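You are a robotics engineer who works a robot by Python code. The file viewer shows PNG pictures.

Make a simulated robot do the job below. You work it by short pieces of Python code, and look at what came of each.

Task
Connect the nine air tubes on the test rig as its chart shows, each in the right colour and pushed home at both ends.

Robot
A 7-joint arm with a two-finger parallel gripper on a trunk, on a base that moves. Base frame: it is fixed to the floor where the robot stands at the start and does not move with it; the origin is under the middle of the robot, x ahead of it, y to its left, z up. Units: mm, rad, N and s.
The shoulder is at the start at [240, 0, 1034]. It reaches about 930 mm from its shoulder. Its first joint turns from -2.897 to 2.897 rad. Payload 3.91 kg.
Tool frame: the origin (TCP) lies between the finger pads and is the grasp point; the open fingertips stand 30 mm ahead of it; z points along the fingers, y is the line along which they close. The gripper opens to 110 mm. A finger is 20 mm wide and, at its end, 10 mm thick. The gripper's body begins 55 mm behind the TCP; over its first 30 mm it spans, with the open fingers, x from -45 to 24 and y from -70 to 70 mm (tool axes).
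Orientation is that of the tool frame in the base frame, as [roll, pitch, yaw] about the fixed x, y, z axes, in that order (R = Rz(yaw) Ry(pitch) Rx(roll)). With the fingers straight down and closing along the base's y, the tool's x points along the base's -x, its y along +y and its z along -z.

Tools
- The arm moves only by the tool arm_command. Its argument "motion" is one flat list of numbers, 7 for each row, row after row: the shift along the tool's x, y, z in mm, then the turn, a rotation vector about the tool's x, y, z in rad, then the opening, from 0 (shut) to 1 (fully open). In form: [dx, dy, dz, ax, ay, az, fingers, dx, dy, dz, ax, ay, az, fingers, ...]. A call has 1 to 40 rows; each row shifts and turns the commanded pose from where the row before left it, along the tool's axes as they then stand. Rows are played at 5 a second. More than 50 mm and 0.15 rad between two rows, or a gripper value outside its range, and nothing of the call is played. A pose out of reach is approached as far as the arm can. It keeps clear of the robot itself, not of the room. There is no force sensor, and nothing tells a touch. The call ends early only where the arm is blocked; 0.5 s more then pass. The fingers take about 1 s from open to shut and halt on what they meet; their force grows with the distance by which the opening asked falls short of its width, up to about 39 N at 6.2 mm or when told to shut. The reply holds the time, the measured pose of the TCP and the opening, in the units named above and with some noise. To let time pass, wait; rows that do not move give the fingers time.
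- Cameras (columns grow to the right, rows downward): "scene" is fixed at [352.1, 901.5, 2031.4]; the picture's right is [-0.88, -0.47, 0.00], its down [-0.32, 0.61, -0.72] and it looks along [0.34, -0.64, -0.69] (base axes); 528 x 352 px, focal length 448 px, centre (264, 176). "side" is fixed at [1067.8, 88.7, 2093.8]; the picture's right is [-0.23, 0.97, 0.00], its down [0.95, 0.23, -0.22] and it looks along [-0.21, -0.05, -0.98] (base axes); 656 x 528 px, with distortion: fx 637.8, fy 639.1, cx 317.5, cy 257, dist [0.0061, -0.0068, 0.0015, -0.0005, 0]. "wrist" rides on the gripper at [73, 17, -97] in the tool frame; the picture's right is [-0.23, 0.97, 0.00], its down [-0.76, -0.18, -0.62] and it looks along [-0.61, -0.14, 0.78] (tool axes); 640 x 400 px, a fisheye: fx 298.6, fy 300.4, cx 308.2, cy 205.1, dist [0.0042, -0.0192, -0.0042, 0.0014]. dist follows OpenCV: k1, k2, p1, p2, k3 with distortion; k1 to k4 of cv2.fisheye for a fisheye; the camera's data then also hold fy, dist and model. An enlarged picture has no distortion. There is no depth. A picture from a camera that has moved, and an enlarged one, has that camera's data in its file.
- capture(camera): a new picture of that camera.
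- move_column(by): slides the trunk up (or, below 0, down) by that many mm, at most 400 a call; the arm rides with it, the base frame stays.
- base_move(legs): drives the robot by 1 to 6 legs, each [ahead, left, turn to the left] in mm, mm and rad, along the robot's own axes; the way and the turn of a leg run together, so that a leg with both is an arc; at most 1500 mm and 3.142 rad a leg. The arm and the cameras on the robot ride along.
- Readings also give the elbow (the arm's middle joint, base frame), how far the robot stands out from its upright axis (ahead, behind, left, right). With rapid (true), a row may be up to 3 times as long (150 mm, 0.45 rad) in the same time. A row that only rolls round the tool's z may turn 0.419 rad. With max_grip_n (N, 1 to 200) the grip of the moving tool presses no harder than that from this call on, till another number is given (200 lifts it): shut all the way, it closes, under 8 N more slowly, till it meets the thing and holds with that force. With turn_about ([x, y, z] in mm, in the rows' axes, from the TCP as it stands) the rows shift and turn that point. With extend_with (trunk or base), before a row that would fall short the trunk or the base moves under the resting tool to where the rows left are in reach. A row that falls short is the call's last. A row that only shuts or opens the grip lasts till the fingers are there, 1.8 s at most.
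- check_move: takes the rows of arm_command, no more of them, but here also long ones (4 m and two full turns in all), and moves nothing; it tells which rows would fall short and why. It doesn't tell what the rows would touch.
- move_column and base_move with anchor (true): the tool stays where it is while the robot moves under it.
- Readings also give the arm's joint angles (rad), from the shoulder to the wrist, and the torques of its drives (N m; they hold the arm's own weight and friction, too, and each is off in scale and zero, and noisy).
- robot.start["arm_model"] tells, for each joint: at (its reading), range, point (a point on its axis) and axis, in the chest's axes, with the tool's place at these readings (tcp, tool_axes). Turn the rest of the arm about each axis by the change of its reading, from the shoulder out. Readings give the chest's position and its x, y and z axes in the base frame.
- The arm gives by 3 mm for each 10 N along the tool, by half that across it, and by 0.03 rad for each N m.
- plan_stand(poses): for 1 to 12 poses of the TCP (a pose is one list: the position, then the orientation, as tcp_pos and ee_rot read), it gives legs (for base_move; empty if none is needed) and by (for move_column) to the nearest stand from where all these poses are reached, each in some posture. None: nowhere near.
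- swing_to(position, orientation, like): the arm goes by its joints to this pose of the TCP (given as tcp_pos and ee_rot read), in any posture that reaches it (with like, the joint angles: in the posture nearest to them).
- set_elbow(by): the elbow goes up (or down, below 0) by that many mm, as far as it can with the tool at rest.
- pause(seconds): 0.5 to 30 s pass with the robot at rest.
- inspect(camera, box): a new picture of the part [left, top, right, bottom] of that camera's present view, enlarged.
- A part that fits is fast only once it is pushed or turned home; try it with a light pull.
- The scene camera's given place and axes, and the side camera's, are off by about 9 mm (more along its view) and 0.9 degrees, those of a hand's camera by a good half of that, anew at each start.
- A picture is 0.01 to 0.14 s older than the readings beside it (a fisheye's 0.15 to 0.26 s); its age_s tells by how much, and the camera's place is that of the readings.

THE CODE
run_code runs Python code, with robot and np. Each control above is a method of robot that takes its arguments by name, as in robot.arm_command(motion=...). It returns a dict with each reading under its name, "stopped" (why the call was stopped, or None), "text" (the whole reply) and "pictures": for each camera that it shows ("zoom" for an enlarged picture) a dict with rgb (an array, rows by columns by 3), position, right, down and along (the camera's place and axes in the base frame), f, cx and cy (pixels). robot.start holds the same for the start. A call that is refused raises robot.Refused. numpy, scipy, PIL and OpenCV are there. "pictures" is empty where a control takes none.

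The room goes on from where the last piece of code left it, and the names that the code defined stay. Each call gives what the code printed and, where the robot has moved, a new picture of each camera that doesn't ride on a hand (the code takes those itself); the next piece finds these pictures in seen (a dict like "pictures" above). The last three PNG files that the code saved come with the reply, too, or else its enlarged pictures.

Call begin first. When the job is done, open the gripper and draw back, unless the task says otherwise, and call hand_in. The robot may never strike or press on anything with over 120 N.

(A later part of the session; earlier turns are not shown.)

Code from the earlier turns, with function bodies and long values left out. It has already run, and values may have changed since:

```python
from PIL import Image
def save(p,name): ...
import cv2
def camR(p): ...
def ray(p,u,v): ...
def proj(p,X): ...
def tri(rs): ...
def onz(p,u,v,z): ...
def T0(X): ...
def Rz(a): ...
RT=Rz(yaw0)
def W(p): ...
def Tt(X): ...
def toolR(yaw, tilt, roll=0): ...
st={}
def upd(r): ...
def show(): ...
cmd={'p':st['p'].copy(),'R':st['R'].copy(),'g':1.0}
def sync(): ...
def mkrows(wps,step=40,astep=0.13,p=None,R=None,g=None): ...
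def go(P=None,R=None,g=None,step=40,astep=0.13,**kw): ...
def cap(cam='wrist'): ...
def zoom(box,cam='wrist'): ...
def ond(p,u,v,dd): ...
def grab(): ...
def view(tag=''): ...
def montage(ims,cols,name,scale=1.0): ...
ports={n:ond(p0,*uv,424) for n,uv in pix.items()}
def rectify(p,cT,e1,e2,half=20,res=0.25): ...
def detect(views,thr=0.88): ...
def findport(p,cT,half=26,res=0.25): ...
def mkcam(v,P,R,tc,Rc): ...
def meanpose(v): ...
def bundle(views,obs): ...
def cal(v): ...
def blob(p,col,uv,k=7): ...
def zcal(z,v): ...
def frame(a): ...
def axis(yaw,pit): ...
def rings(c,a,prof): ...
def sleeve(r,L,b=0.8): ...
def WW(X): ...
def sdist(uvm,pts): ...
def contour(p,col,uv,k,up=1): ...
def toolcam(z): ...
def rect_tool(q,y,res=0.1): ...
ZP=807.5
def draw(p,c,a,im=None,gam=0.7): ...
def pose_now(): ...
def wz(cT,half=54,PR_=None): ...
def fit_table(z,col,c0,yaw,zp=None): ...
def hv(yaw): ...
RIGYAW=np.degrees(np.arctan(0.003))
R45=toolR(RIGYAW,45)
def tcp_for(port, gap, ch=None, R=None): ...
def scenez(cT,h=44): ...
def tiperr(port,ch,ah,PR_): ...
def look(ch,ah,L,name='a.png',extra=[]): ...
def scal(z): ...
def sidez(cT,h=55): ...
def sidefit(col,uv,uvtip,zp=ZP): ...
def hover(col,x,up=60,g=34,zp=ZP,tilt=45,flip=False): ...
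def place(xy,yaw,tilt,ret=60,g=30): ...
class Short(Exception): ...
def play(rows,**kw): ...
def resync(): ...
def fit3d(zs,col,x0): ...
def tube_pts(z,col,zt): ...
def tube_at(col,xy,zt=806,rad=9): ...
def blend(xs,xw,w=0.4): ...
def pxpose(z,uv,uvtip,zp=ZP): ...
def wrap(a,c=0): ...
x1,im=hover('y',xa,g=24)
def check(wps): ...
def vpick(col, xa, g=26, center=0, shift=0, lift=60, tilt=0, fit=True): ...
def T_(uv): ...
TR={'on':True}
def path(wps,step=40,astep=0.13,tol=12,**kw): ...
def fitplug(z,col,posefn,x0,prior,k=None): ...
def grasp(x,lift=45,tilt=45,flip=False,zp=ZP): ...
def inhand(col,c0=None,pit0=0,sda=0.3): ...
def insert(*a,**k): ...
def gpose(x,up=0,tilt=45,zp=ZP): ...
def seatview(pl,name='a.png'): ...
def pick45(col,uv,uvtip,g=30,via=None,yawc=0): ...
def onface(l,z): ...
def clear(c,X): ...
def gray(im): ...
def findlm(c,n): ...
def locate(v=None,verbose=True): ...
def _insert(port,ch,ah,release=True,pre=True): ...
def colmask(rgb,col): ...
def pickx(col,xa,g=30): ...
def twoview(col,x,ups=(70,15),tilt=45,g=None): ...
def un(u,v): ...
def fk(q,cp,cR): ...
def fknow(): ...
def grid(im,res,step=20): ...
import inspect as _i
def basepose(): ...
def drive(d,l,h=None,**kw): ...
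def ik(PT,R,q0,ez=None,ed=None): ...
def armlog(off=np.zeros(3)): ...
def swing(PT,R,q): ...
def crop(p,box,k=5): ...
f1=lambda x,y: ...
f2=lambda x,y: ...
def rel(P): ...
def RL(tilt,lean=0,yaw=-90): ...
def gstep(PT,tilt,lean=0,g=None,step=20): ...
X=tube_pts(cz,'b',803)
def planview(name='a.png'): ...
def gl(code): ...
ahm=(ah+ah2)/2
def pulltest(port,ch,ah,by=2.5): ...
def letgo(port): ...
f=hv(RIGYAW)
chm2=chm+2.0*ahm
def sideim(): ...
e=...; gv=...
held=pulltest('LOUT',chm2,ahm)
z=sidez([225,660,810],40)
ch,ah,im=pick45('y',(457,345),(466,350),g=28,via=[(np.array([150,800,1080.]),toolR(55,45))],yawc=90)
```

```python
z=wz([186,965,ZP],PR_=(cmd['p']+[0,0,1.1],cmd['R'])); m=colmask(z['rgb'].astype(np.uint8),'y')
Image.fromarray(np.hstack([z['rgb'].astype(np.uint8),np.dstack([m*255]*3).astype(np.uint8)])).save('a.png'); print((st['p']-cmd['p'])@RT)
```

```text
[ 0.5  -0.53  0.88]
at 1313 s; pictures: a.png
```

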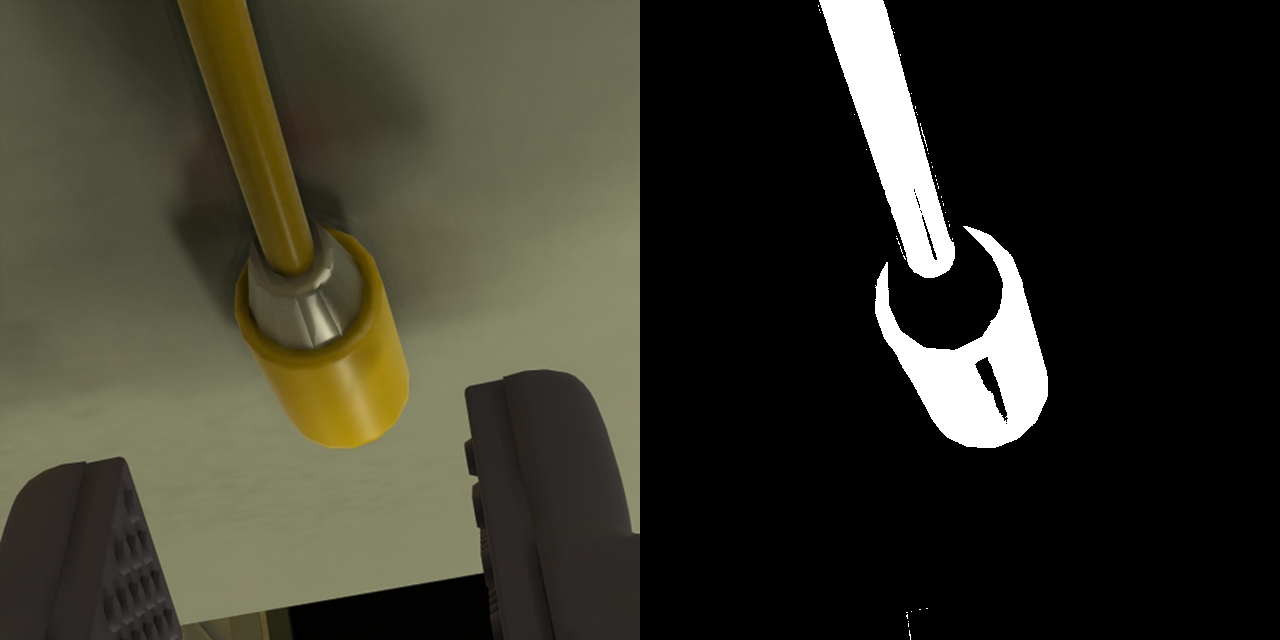

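```python
def blob(p,col,uv,k=7):
    m=colmask(p['rgb'],col).astype(np.uint8); kk=max(3,(k//3)|1)
    m=cv2.morphologyEx(m,cv2.MORPH_CLOSE,cv2.getStructuringElement(cv2.MORPH_ELLIPSE,(kk,kk)))
    m=cv2.morphologyEx(m,cv2.MORPH_OPEN,cv2.getStructuringElement(cv2.MORPH_ELLIPSE,(k,k)))
    n,l,s,c=cv2.connectedComponentsWithStats(m); i=1+np.argmin(np.linalg.norm(c[1:]-uv,axis=1)); return c[i]
xa=np.array([185.5,964,93.9])
x2,z2,im=twoview('y',xa,g=28); print('plug',x2,z2); Image.fromarray(im).save('a.png')
```

```text
view 70 [185.89 966.04  94.37] 0.58 z read-cmd 1.8
  view 15 [183.21 919.38  94.67] 0.34 z read-cmd 0.6
  tri [ 191.71 1104.55  700.01] [0.7, 0.7]
plug [183.35 922.74  94.52] 804.9499999999999
at 1316 s; pictures: scene, side, a.png
```

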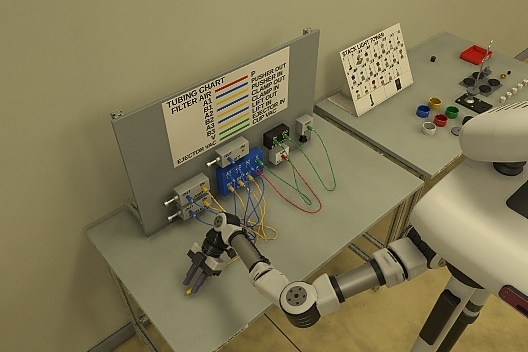

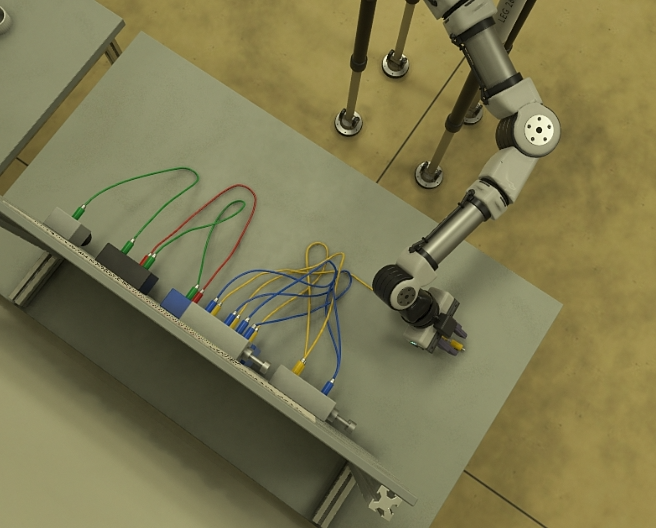

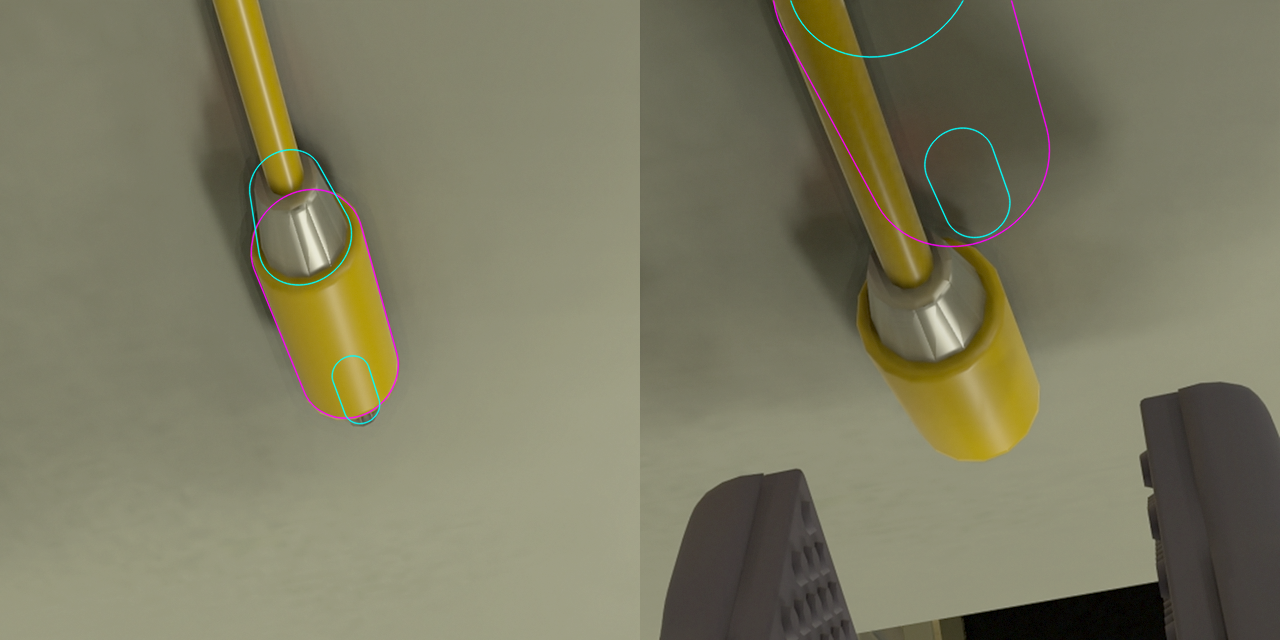

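```python
z=wz([185.9,965,ZP],PR_=(cmd['p']+[0,0,1.1],cmd['R']))
fn=lambda x:(np.array([x[0],x[1],ZP]),axis(np.radians(x[2]),0))
x1,q1,pts=fitplug(z,'y',fn,[185.9,965,94.2],[10,10,20]); print(x1,q1); Image.fromarray(draw(z,*fn(x1))).save('a.png')
o1=z['position']; d1=W([x1[0],x1[1],ZP])-o1; o0=o1+[0,0,55]; d0=W([185.89,966.04,ZP])-o0
X,e=tri([(o0,d0/np.linalg.norm(d0)),(o1,d1/np.linalg.norm(d1))]); print(Tt(X),e)
```

```text
Traceback (most recent call last):
  File "code169", line 3, in <module>
    x1,q1,pts=fitplug(z,'y',fn,[185.9,965,94.2],[10,10,20]); print(x1,q1); Image.fromarray(draw(z,*fn(x1))).save('a.png')
              ~~~~~~~^^^^^^^^^^^^^^^^^^^^^^^^^^^^^^^^^^^^^^
  File "code78", line 4, in fitplug
    pts=contour(z,col,proj(z,W(c)),k or max(3,6.5*pxmm)); pts=pts[::max(1,len(pts)//250)]
  File "code16", line 21, in contour
    n,l,s,c=cv2.connectedComponentsWithStats(mo); i=1+np.argmin(np.linalg.norm(c[1:]-np.array(uv)*up,axis=1))
                                                      ~~~~~~~~~^^^^^^^^^^^^^^^^^^^^^^^^^^^^^^^^^^^^^^^^^^^^^^
ValueError: attempt to get argmin of an empty sequence
at 1316 s; pictures: 1720_zoom.png
```

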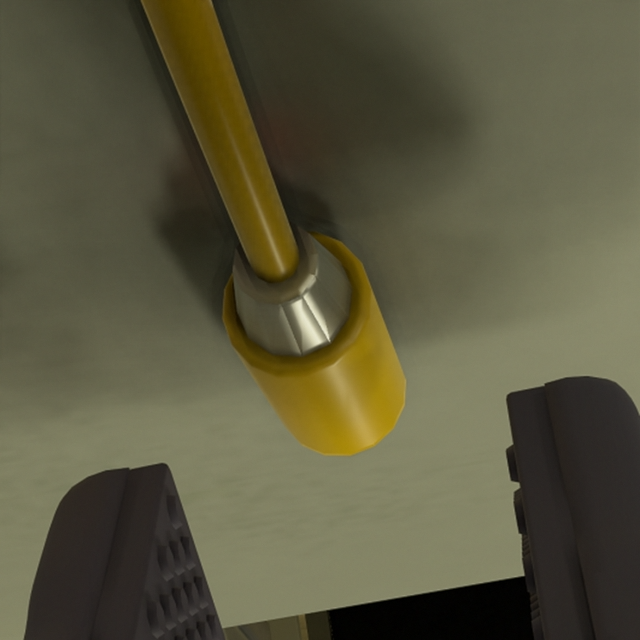

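```python
_cm2=colmask
def colmask(rgb,col):
    m=_cm2(rgb,col)
    if col=='y':
        c=rgb.astype(int); m=m|((c[...,0]-c[...,2]>60)&(c[...,0]>c[...,1]+12))
    return m
x1,q1,pts=fitplug(z,'y',fn,[185.9,965,94.2],[10,10,20]); print(x1,q1); Image.fromarray(draw(z,*fn(x1))).save('a.png')
o1=z['position']; d1=W([x1[0],x1[1],ZP])-o1; o0=o1+[0,0,55]; d0=W([185.89,966.04,ZP])-o0
X,e=tri([(o0,d0/np.linalg.norm(d0)),(o1,d1/np.linalg.norm(d1))]); print(Tt(X),e)
```

```text
[186.61 968.19  93.95] 0.6619718309859155
[186.09 963.86 809.18] [0.3, 0.3]
at 1316 s; pictures: a.png
```

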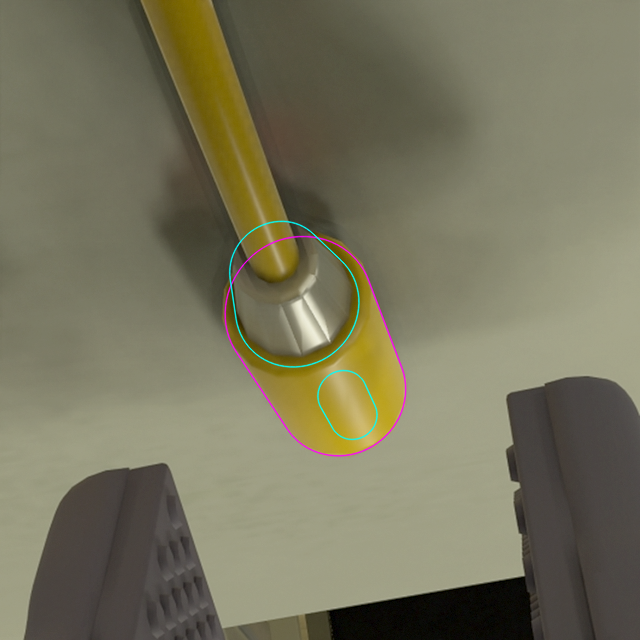

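```python
zp=ZP+0.65*(809.18-ZP); dd1=d1/np.linalg.norm(d1); Y=Tt(o1+dd1*(zp-o1[2])/dd1[2]); x2=np.r_[Y[:2],94.1]; print(x2,zp)
grasp(x2,zp=zp-0.6,lift=40)
ch,ah,im=inhand('y'); Image.fromarray(im).save('a.png'); print(st['r']['opening'])
```

```text
[186.47 965.35  94.1 ] 808.592
opening 10.8 z 829.2
in hand [ 0.02  0.16 -0.22  0.18 -0.42] n 292 43 tip shift fwd/left/up [0.02 0.04 0.23]
10.8
at 1320 s; pictures: scene, side, a.png
```

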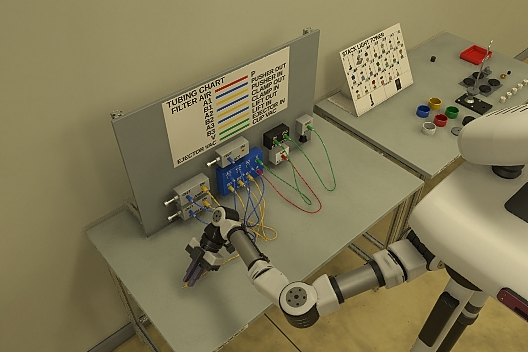

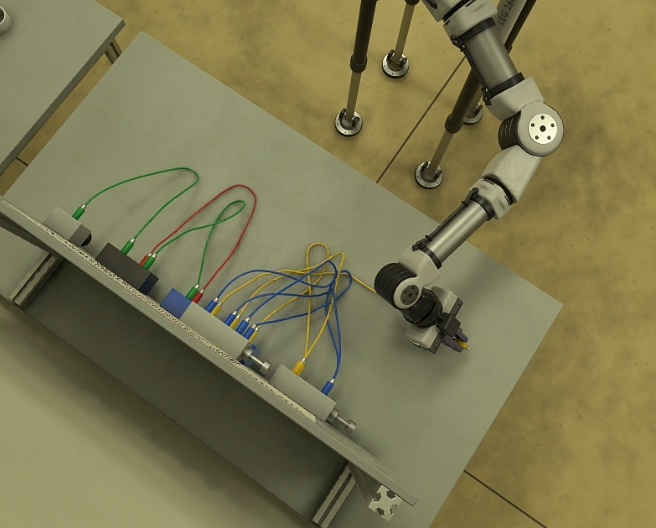

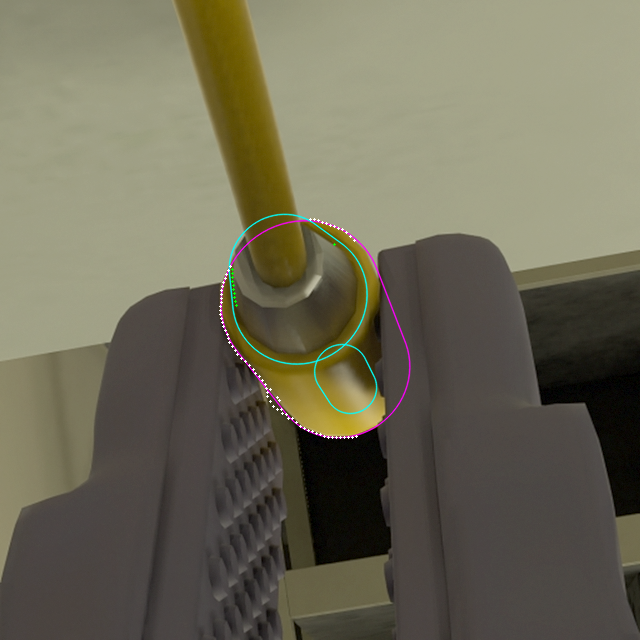

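```python
wl=[(np.array([110,925,868.]),toolR(100,45)),(np.array([35,850,865.]),toolR(105,45)),(np.array([10,740,868.]),toolR(110,45)),(np.array([20,650,890.]),toolR(100,45))]
print(check(wl))
path(wl,step=15,astep=0.08); upd(robot.pause(seconds=0.5)); planview('a.png'); armlog(); print(st['r']['opening'])
```

```text
every row is in reach
  tcp [ 20. 649. 892.] wrist [  46.  508. 1037.] P5 [ -22.  724. 1129.] elbow [ -86.  814. 1176.] rd [ -86.  814. 1173.] sh [-291.  519. 1132.] q [-1.06  1.73  1.95  2.33 -1.33 -1.96 -3.01]
10.8
at 1327 s; pictures: scene, side, a.png
```

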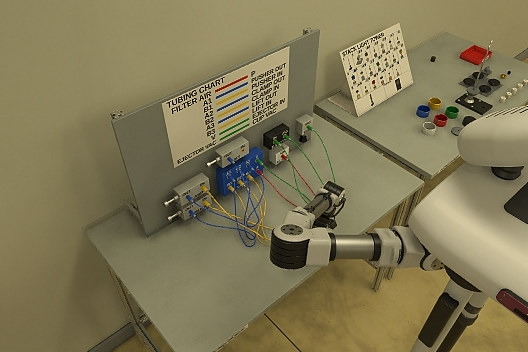

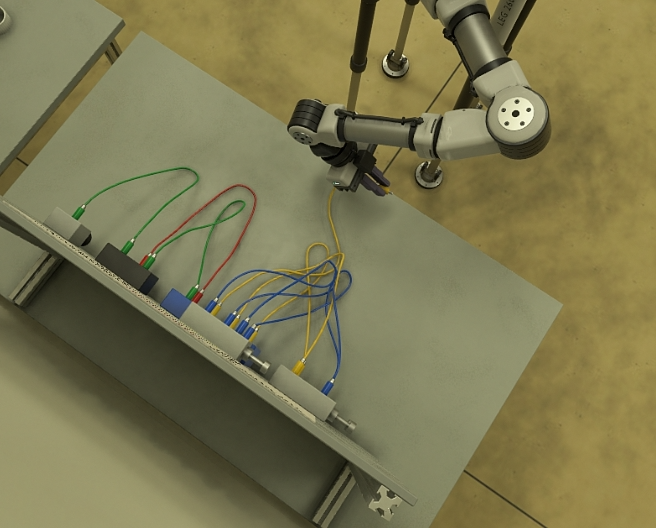

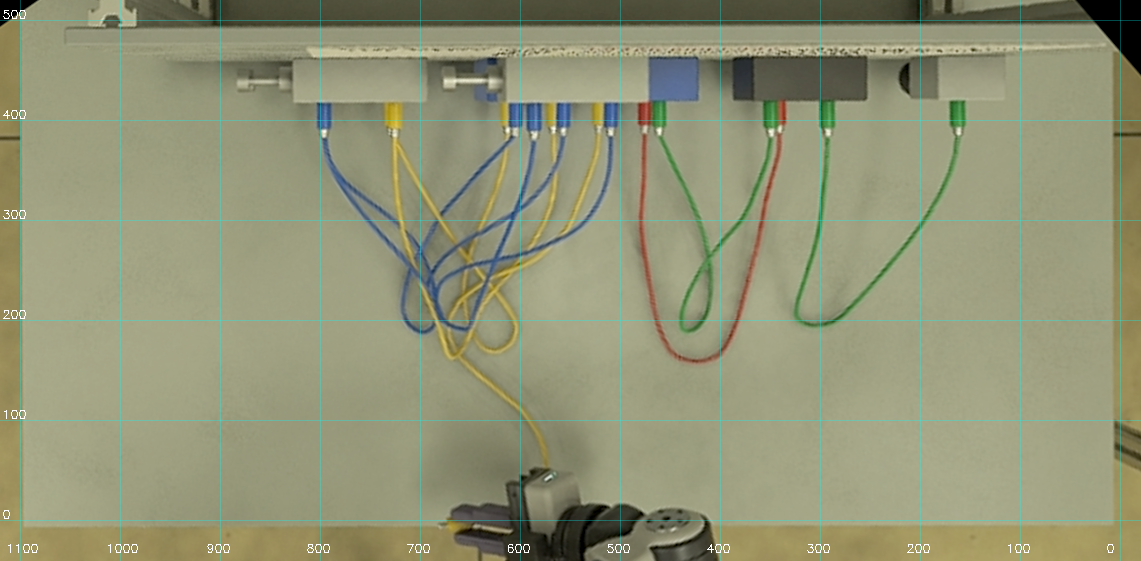

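```python
path([(np.array([75,620,945.]),toolR(70,45)),(np.array([150,585,995.]),toolR(35,45)),(np.array([235,560,1025.]),toolR(5,45)),(np.array([300,554,1034.]),R45)],step=14,astep=0.08)
upd(robot.pause(seconds=0.5)); armlog(); print(st['r']['opening']); save(view(),'b.png'); save(scenez([280,620,880],45) if True else None,'a.png')
```

```text
tcp [ 302.  555. 1034.] wrist [ 155.  554. 1180.] P5 [   2.  739. 1227.] elbow [ -98.  806. 1240.] rd [ -98.  805. 1242.] sh [-292.  519. 1135.] q [-1.08  1.87  1.65  1.99 -1.09 -0.95 -1.19]
10.8
at 1333 s; pictures: scene, side, b.png, a.png
```

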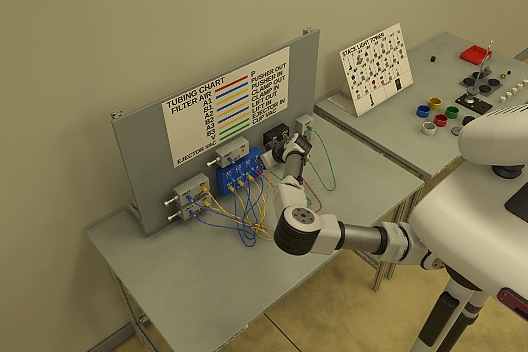

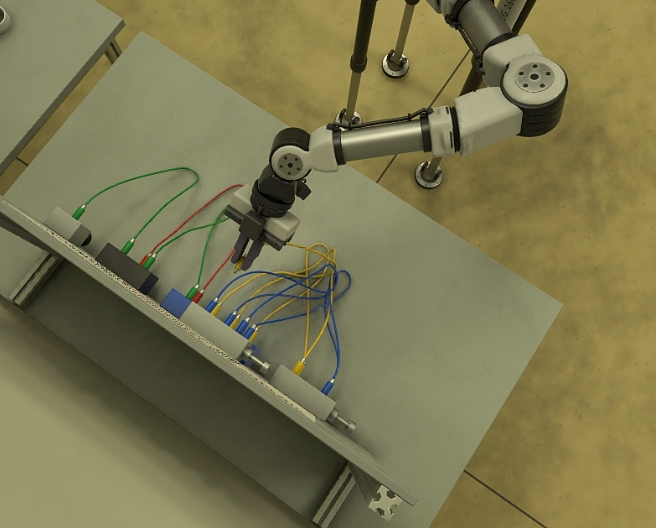

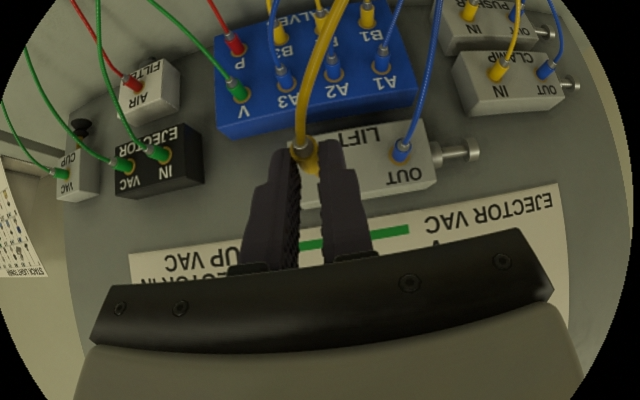

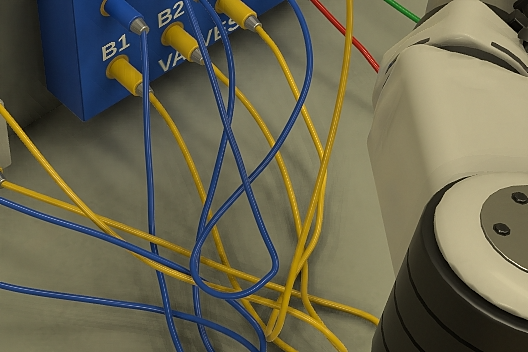

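```python
go(np.array([328,553.8,1034.]),R45,step=10); upd(robot.pause(seconds=0.5))
ch2,ah2,im=inhand('y'); Image.fromarray(im).save('b.png')
chm=(ch+ch2)/2; ahm=(ah+ah2)/2
TR['on']=False; port='LIN'
pit=np.degrees(np.arctan2(ahm[2],-ahm[0]))-45; Rin=toolR(RIGYAW,45+np.clip(pit,-12,5)); tip=chm+20*ahm
go(ports[port]-22*f-RT.T@Rin@tip-[0,0,1.8],Rin,step=10); upd(robot.pause(seconds=0.5))
L=locate(); e=tiperr(port,chm,ahm,L); print(e)
for tgt in (-10,-5):
    go(Tt(cmd['p'])+(tgt-e[0])*f-0.8*e*[0,1,1],step=4); upd(robot.pause(seconds=0.5))
    L=locate(verbose=False); e=tiperr(port,chm,ahm,L); print(tgt,e,(cmd['p']-L[0])@RT)
def sideim():
    c=ports[port]-10*f; z=sidez(c,22); return grid(rectify(z,c,[0,1,0],[1,0,0],half=22,res=0.1),0.1,5)
Image.fromarray(sideim()).save('a.png')
```

```text
in hand [ 0.13 -0.3  -2.36  0.16  0.63] n 257 96 tip shift fwd/left/up [0.12 0.38 0.53]
  marks 16 res px 0.14 true-cmd [-1.82 -0.11  1.58] [-0.08 -0.07  0.01]
[-23.79  -0.2   -0.18]
-10 [-9.83 -0.33 -0.08] [ 1.64  0.44 -1.54]
-5 [-4.45 -0.33 -0.1 ] [ 1.1   0.71 -1.45]
at 1339 s; pictures: scene, side, b.png, a.png
```

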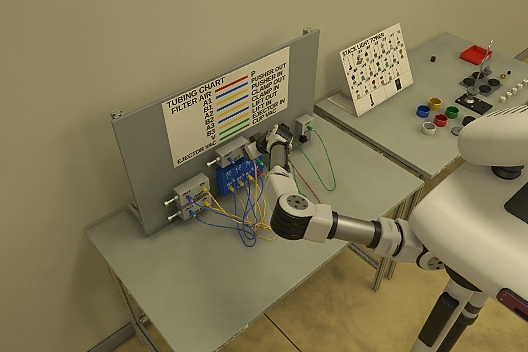

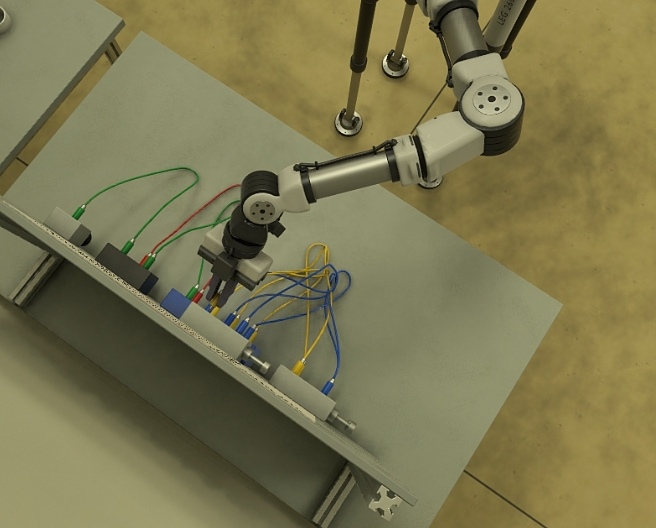

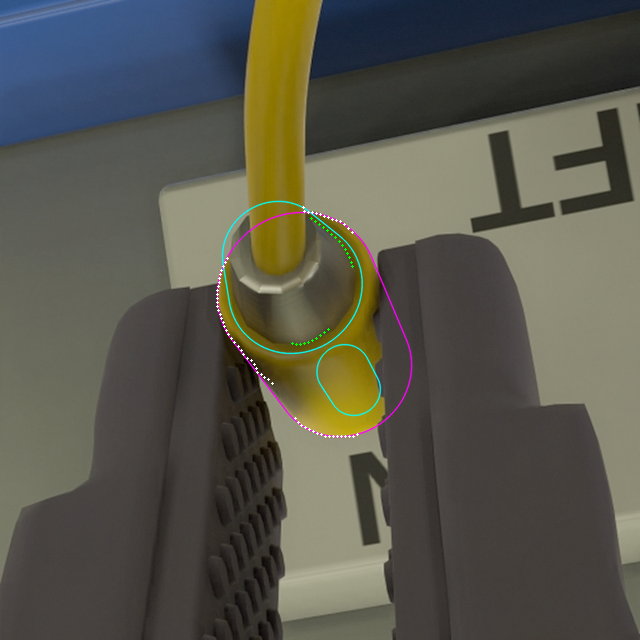

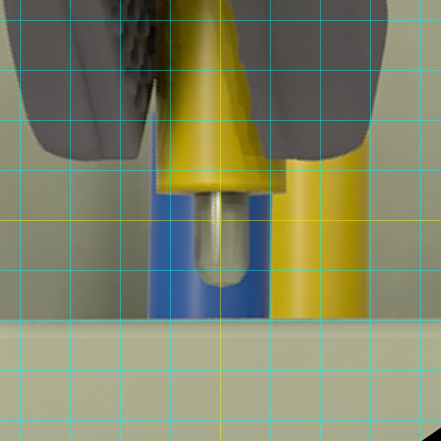

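```python
ch3,ah3,im=inhand('y'); Image.fromarray(im).save('b.png')
chm=(ch2+ch3)/2; ahm=(ah2+ah3)/2
L=locate(verbose=False); e=tiperr(port,chm,ahm,L); g0=((cmd['p']-L[0])@RT)[0]; print(e,g0)
assert abs(e[2])<1.5 and abs(e[1])<1
go(Tt(cmd['p'])+2*f-[0,0,0.8*e[2]],step=2); upd(robot.pause(seconds=0.5))
ims=[]
for adv in (4,4,3,3,1.5,1.5,1.5,1.5,1.5):
    go(Tt(cmd['p'])+adv*f,step=2); upd(robot.pause(seconds=0.5))
    L=locate(verbose=False); e=tiperr(port,chm,ahm,L); gv=((cmd['p']-L[0])@RT)[0]-g0; print('pushed',e,'give',round(gv,1)); ims.append(sideim())
    if gv>6.2 or (gv>4 and e[0]<1): break
montage(ims[:2]+ims[-1:],3,'a.png')
```

```text
in hand [ 0.1  -0.25 -2.47  0.13  0.46] n 195 86 tip shift fwd/left/up [0.08 0.29 0.61]
[-4.42 -0.2   0.08] 1.0968852746903748
pushed [0.52 0.27 0.39] give 1.0
pushed [2.65 0.28 0.42] give 2.8
pushed [4.09 0.25 0.42] give 4.2
pushed [7.66 0.28 0.48] give 3.7
pushed [8.38 0.27 0.47] give 4.5
pushed [8.4  0.29 0.47] give 5.9
pushed [8.41 0.32 0.45] give 7.3
at 1348 s; pictures: scene, side, b.png, a.png
```

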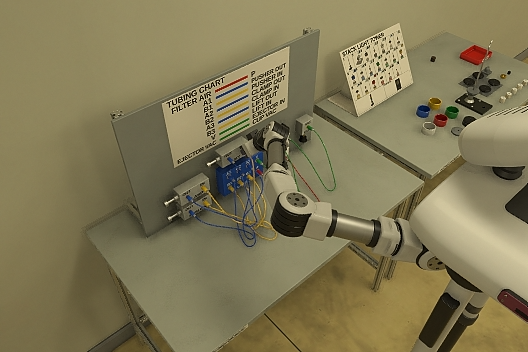

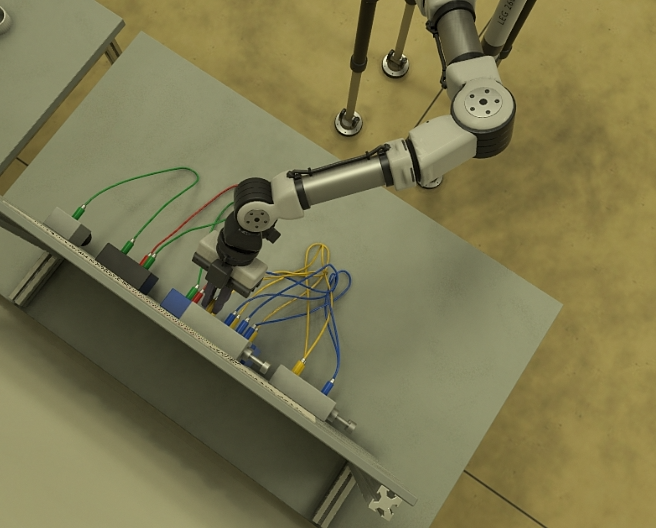

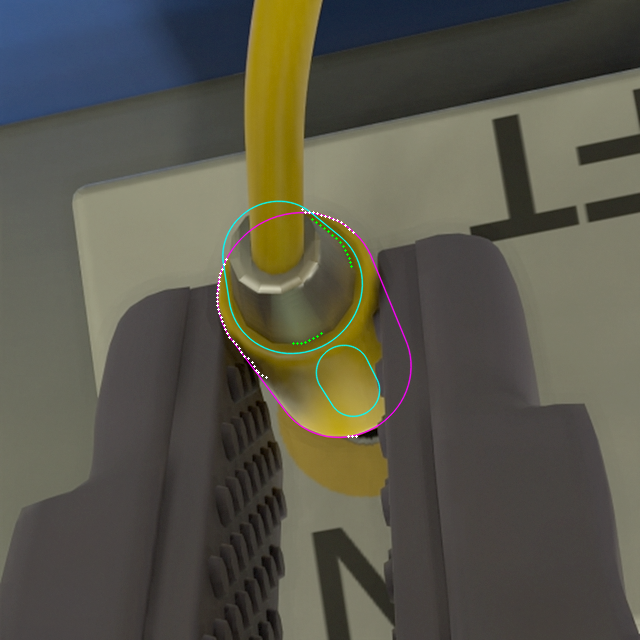

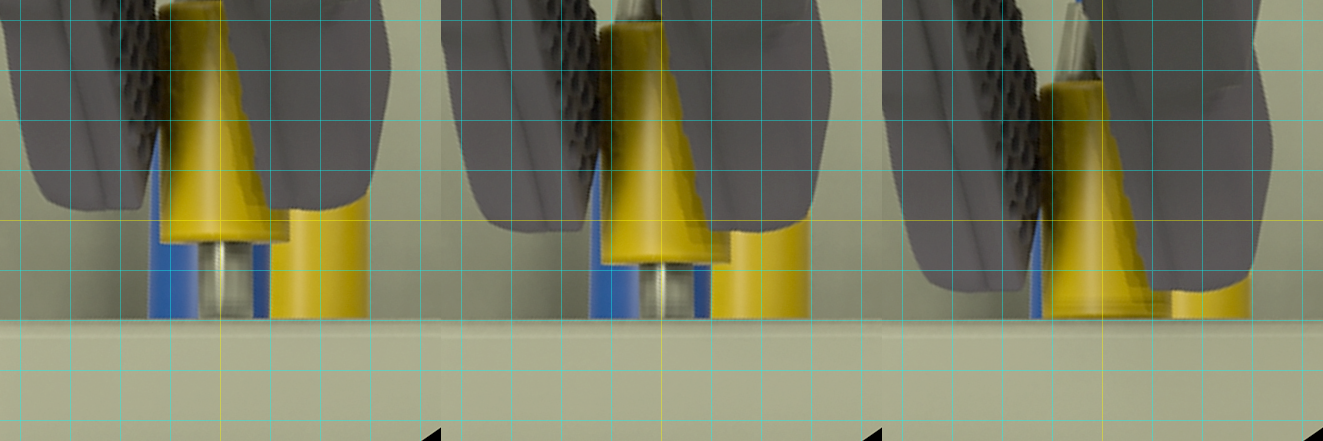

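```python
go(Tt(cmd['p'])-(gv-0.3)*f,step=3)
held=pulltest('LIN',chm,ahm); print(held)
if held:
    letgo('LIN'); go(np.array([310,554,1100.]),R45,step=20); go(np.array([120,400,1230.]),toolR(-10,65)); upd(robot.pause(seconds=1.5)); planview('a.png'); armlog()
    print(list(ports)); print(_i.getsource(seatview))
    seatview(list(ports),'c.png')
```

```text
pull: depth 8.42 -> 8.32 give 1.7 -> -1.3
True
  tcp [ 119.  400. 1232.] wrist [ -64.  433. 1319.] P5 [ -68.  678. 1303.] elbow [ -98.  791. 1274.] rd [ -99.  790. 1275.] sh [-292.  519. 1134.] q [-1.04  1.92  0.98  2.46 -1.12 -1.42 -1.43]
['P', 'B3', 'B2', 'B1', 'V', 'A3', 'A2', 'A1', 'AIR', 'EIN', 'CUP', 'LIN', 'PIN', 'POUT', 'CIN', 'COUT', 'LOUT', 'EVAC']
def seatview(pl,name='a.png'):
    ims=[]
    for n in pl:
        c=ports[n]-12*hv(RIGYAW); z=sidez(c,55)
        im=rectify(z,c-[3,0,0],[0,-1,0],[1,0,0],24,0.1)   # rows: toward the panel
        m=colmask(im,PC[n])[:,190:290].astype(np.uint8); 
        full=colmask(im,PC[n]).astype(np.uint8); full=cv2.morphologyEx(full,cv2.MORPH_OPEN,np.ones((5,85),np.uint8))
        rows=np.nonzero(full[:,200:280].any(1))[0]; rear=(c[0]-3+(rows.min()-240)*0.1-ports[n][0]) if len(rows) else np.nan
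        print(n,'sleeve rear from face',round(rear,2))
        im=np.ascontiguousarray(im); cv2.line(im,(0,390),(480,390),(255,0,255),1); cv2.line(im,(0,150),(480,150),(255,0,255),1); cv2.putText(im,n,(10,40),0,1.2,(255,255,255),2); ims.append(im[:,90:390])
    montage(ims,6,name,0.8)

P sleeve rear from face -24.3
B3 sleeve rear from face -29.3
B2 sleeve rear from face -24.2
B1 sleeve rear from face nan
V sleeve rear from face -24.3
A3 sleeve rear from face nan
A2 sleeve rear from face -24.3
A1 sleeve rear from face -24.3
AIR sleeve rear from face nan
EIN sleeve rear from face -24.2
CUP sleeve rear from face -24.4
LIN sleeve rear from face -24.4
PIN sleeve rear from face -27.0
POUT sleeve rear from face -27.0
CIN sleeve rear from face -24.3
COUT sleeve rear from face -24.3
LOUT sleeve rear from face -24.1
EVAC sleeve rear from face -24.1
at 1357 s; pictures: scene, side, a.png, c.png
```

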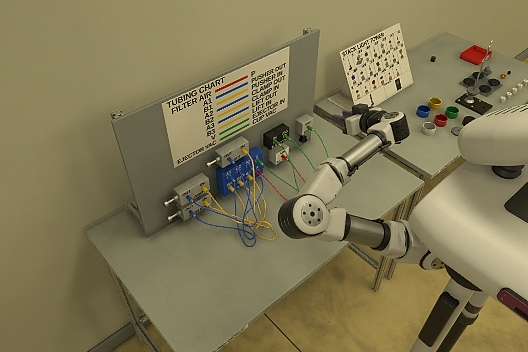

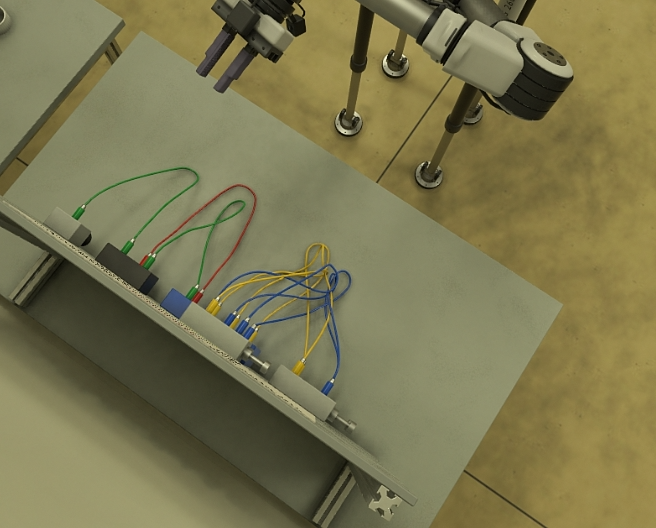

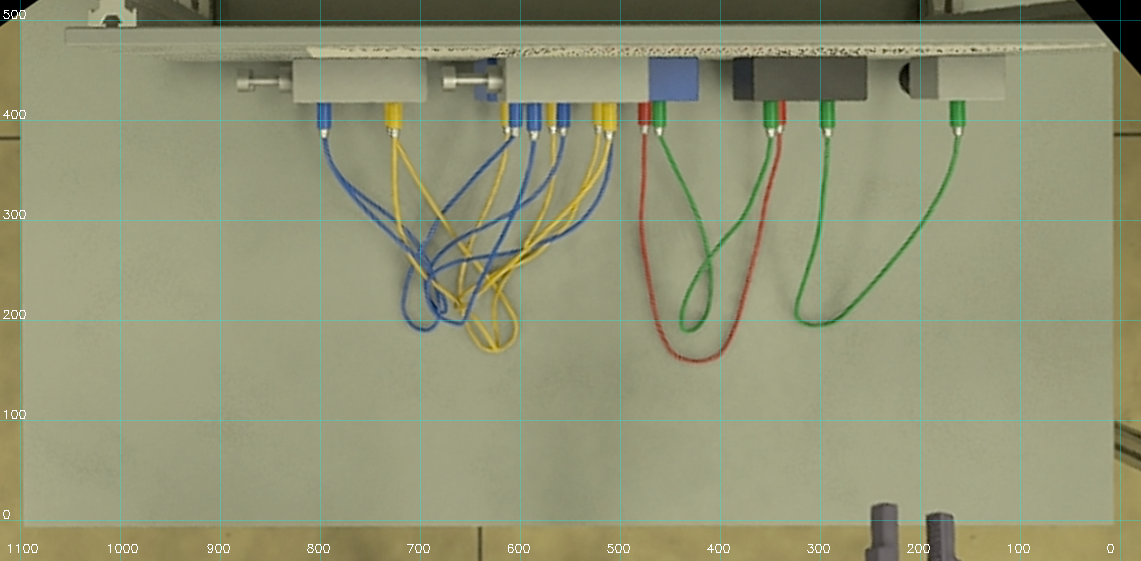

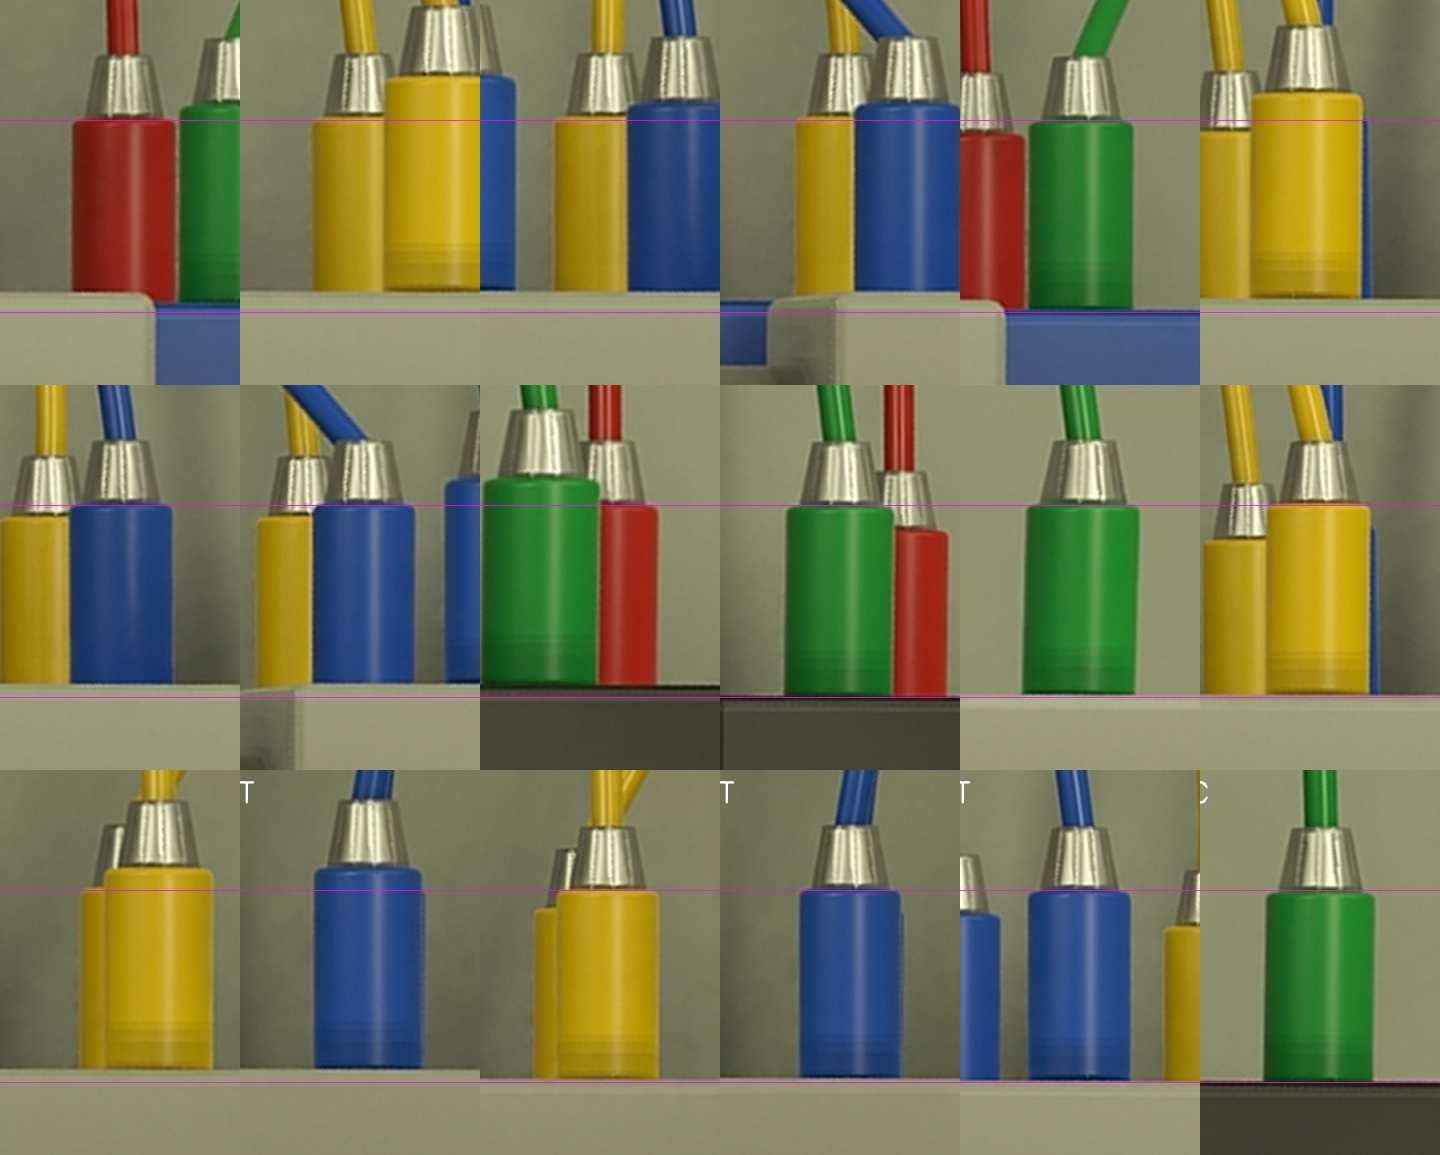

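```python
go(np.array([60,250,1250.]),toolR(-35,65),g=1.0); upd(robot.pause(seconds=1.0))
a_=scenez([420,760,890],26); b_=scenez([420,570,920],30); c_=scenez([420,300,900],34); d_=scenez([470,520,1160],75)
montage([x['rgb'] for x in (a_,b_,c_,d_)],2,'a.png',1.3)
save(scenez([300,660,870],52),'b.png')
z=sidez([290,650,850],62); save(z,'c.png'); show()
```

```text
t 1359.6 tcpT [  59.6   250.67 1251.3 ] z [0.743, -0.519, -0.422] y [0.573, 0.819, 0.003] open 110.0
   q [-0.681, 1.916, 0.969, 2.398, -1.157, -1.337, -1.328] elbowT [ -17.18  704.85 1277.7 ] baseT [-529.93  520.29] -0.3 trunk [-650.0, 33.0]
at 1360 s; pictures: scene, side, a.png, b.png, c.png
```

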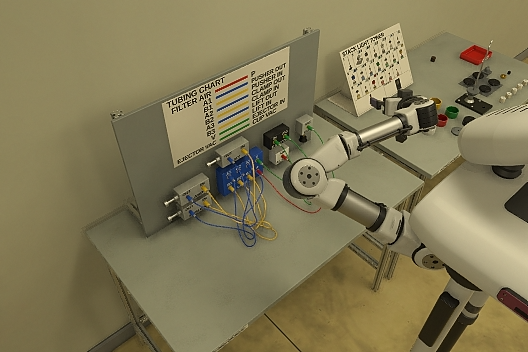

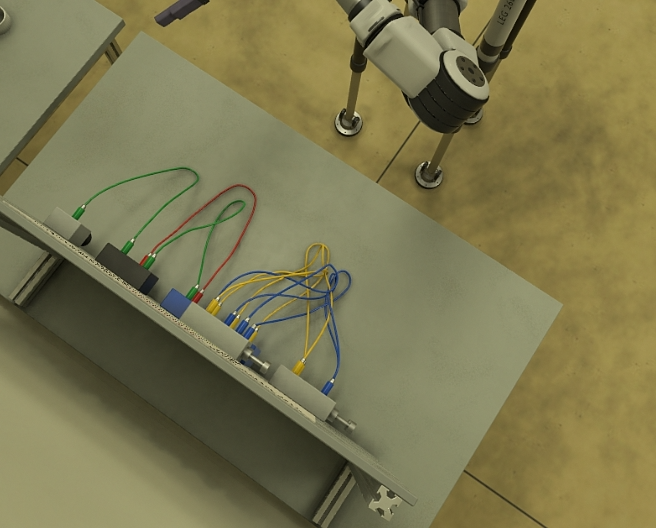

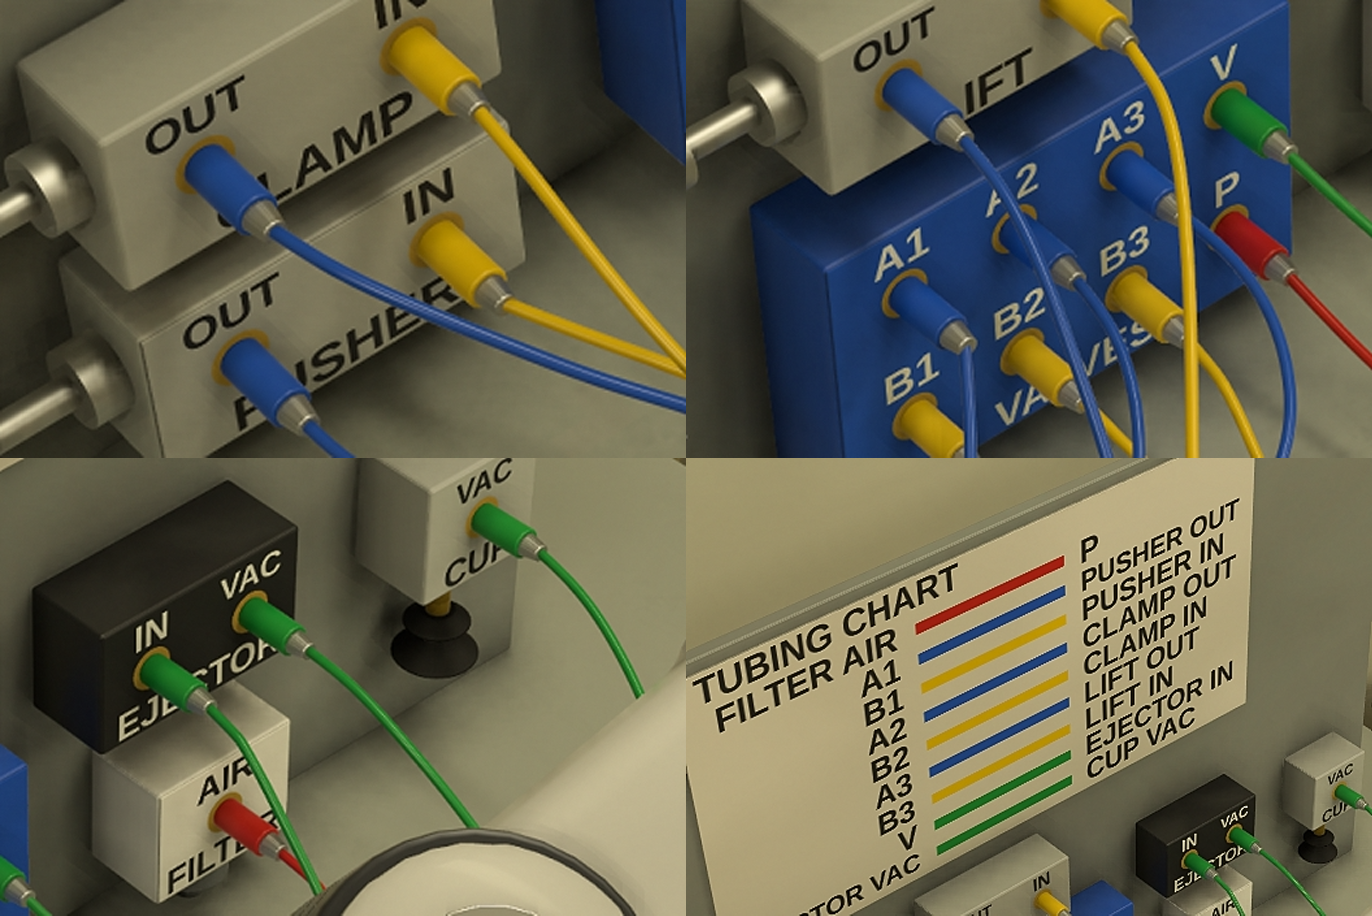

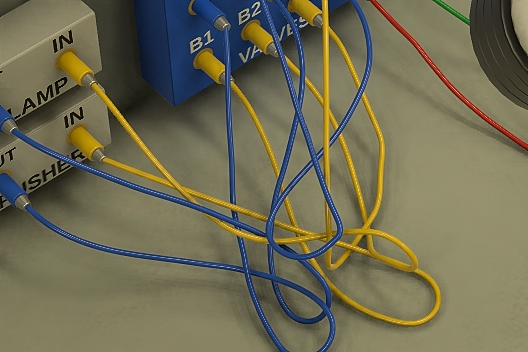

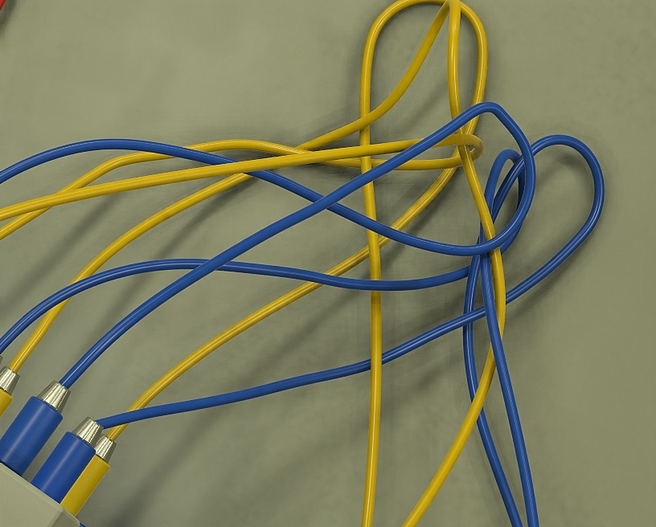

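```python
upd(robot.pause(seconds=10))
seatview(['P','B2','V','A2','A1','EIN','CUP','LIN','CIN','COUT','LOUT','EVAC'],'c.png')
ims=[scenez(ports[n]-[14,0,0],13)['rgb'] for n in ['POUT','COUT','PIN','A3','B3','B1']]
montage(ims,3,'a.png',0.85); show()
```

```text
P sleeve rear from face -24.3
B2 sleeve rear from face -24.1
V sleeve rear from face -24.3
A2 sleeve rear from face -24.3
A1 sleeve rear from face -24.3
EIN sleeve rear from face -24.2
CUP sleeve rear from face -24.4
LIN sleeve rear from face -24.4
CIN sleeve rear from face -24.3
COUT sleeve rear from face -24.3
LOUT sleeve rear from face -24.1
EVAC sleeve rear from face -24.1
t 1369.6 tcpT [  59.6   250.67 1251.3 ] z [0.743, -0.519, -0.422] y [0.573, 0.819, 0.003] open 110.0
   q [-0.681, 1.916, 0.969, 2.398, -1.157, -1.337, -1.328] elbowT [ -17.18  704.85 1277.7 ] baseT [-529.93  520.29] -0.3 trunk [-650.0, 33.0]
at 1370 s; pictures: scene, side, c.png, a.png
```

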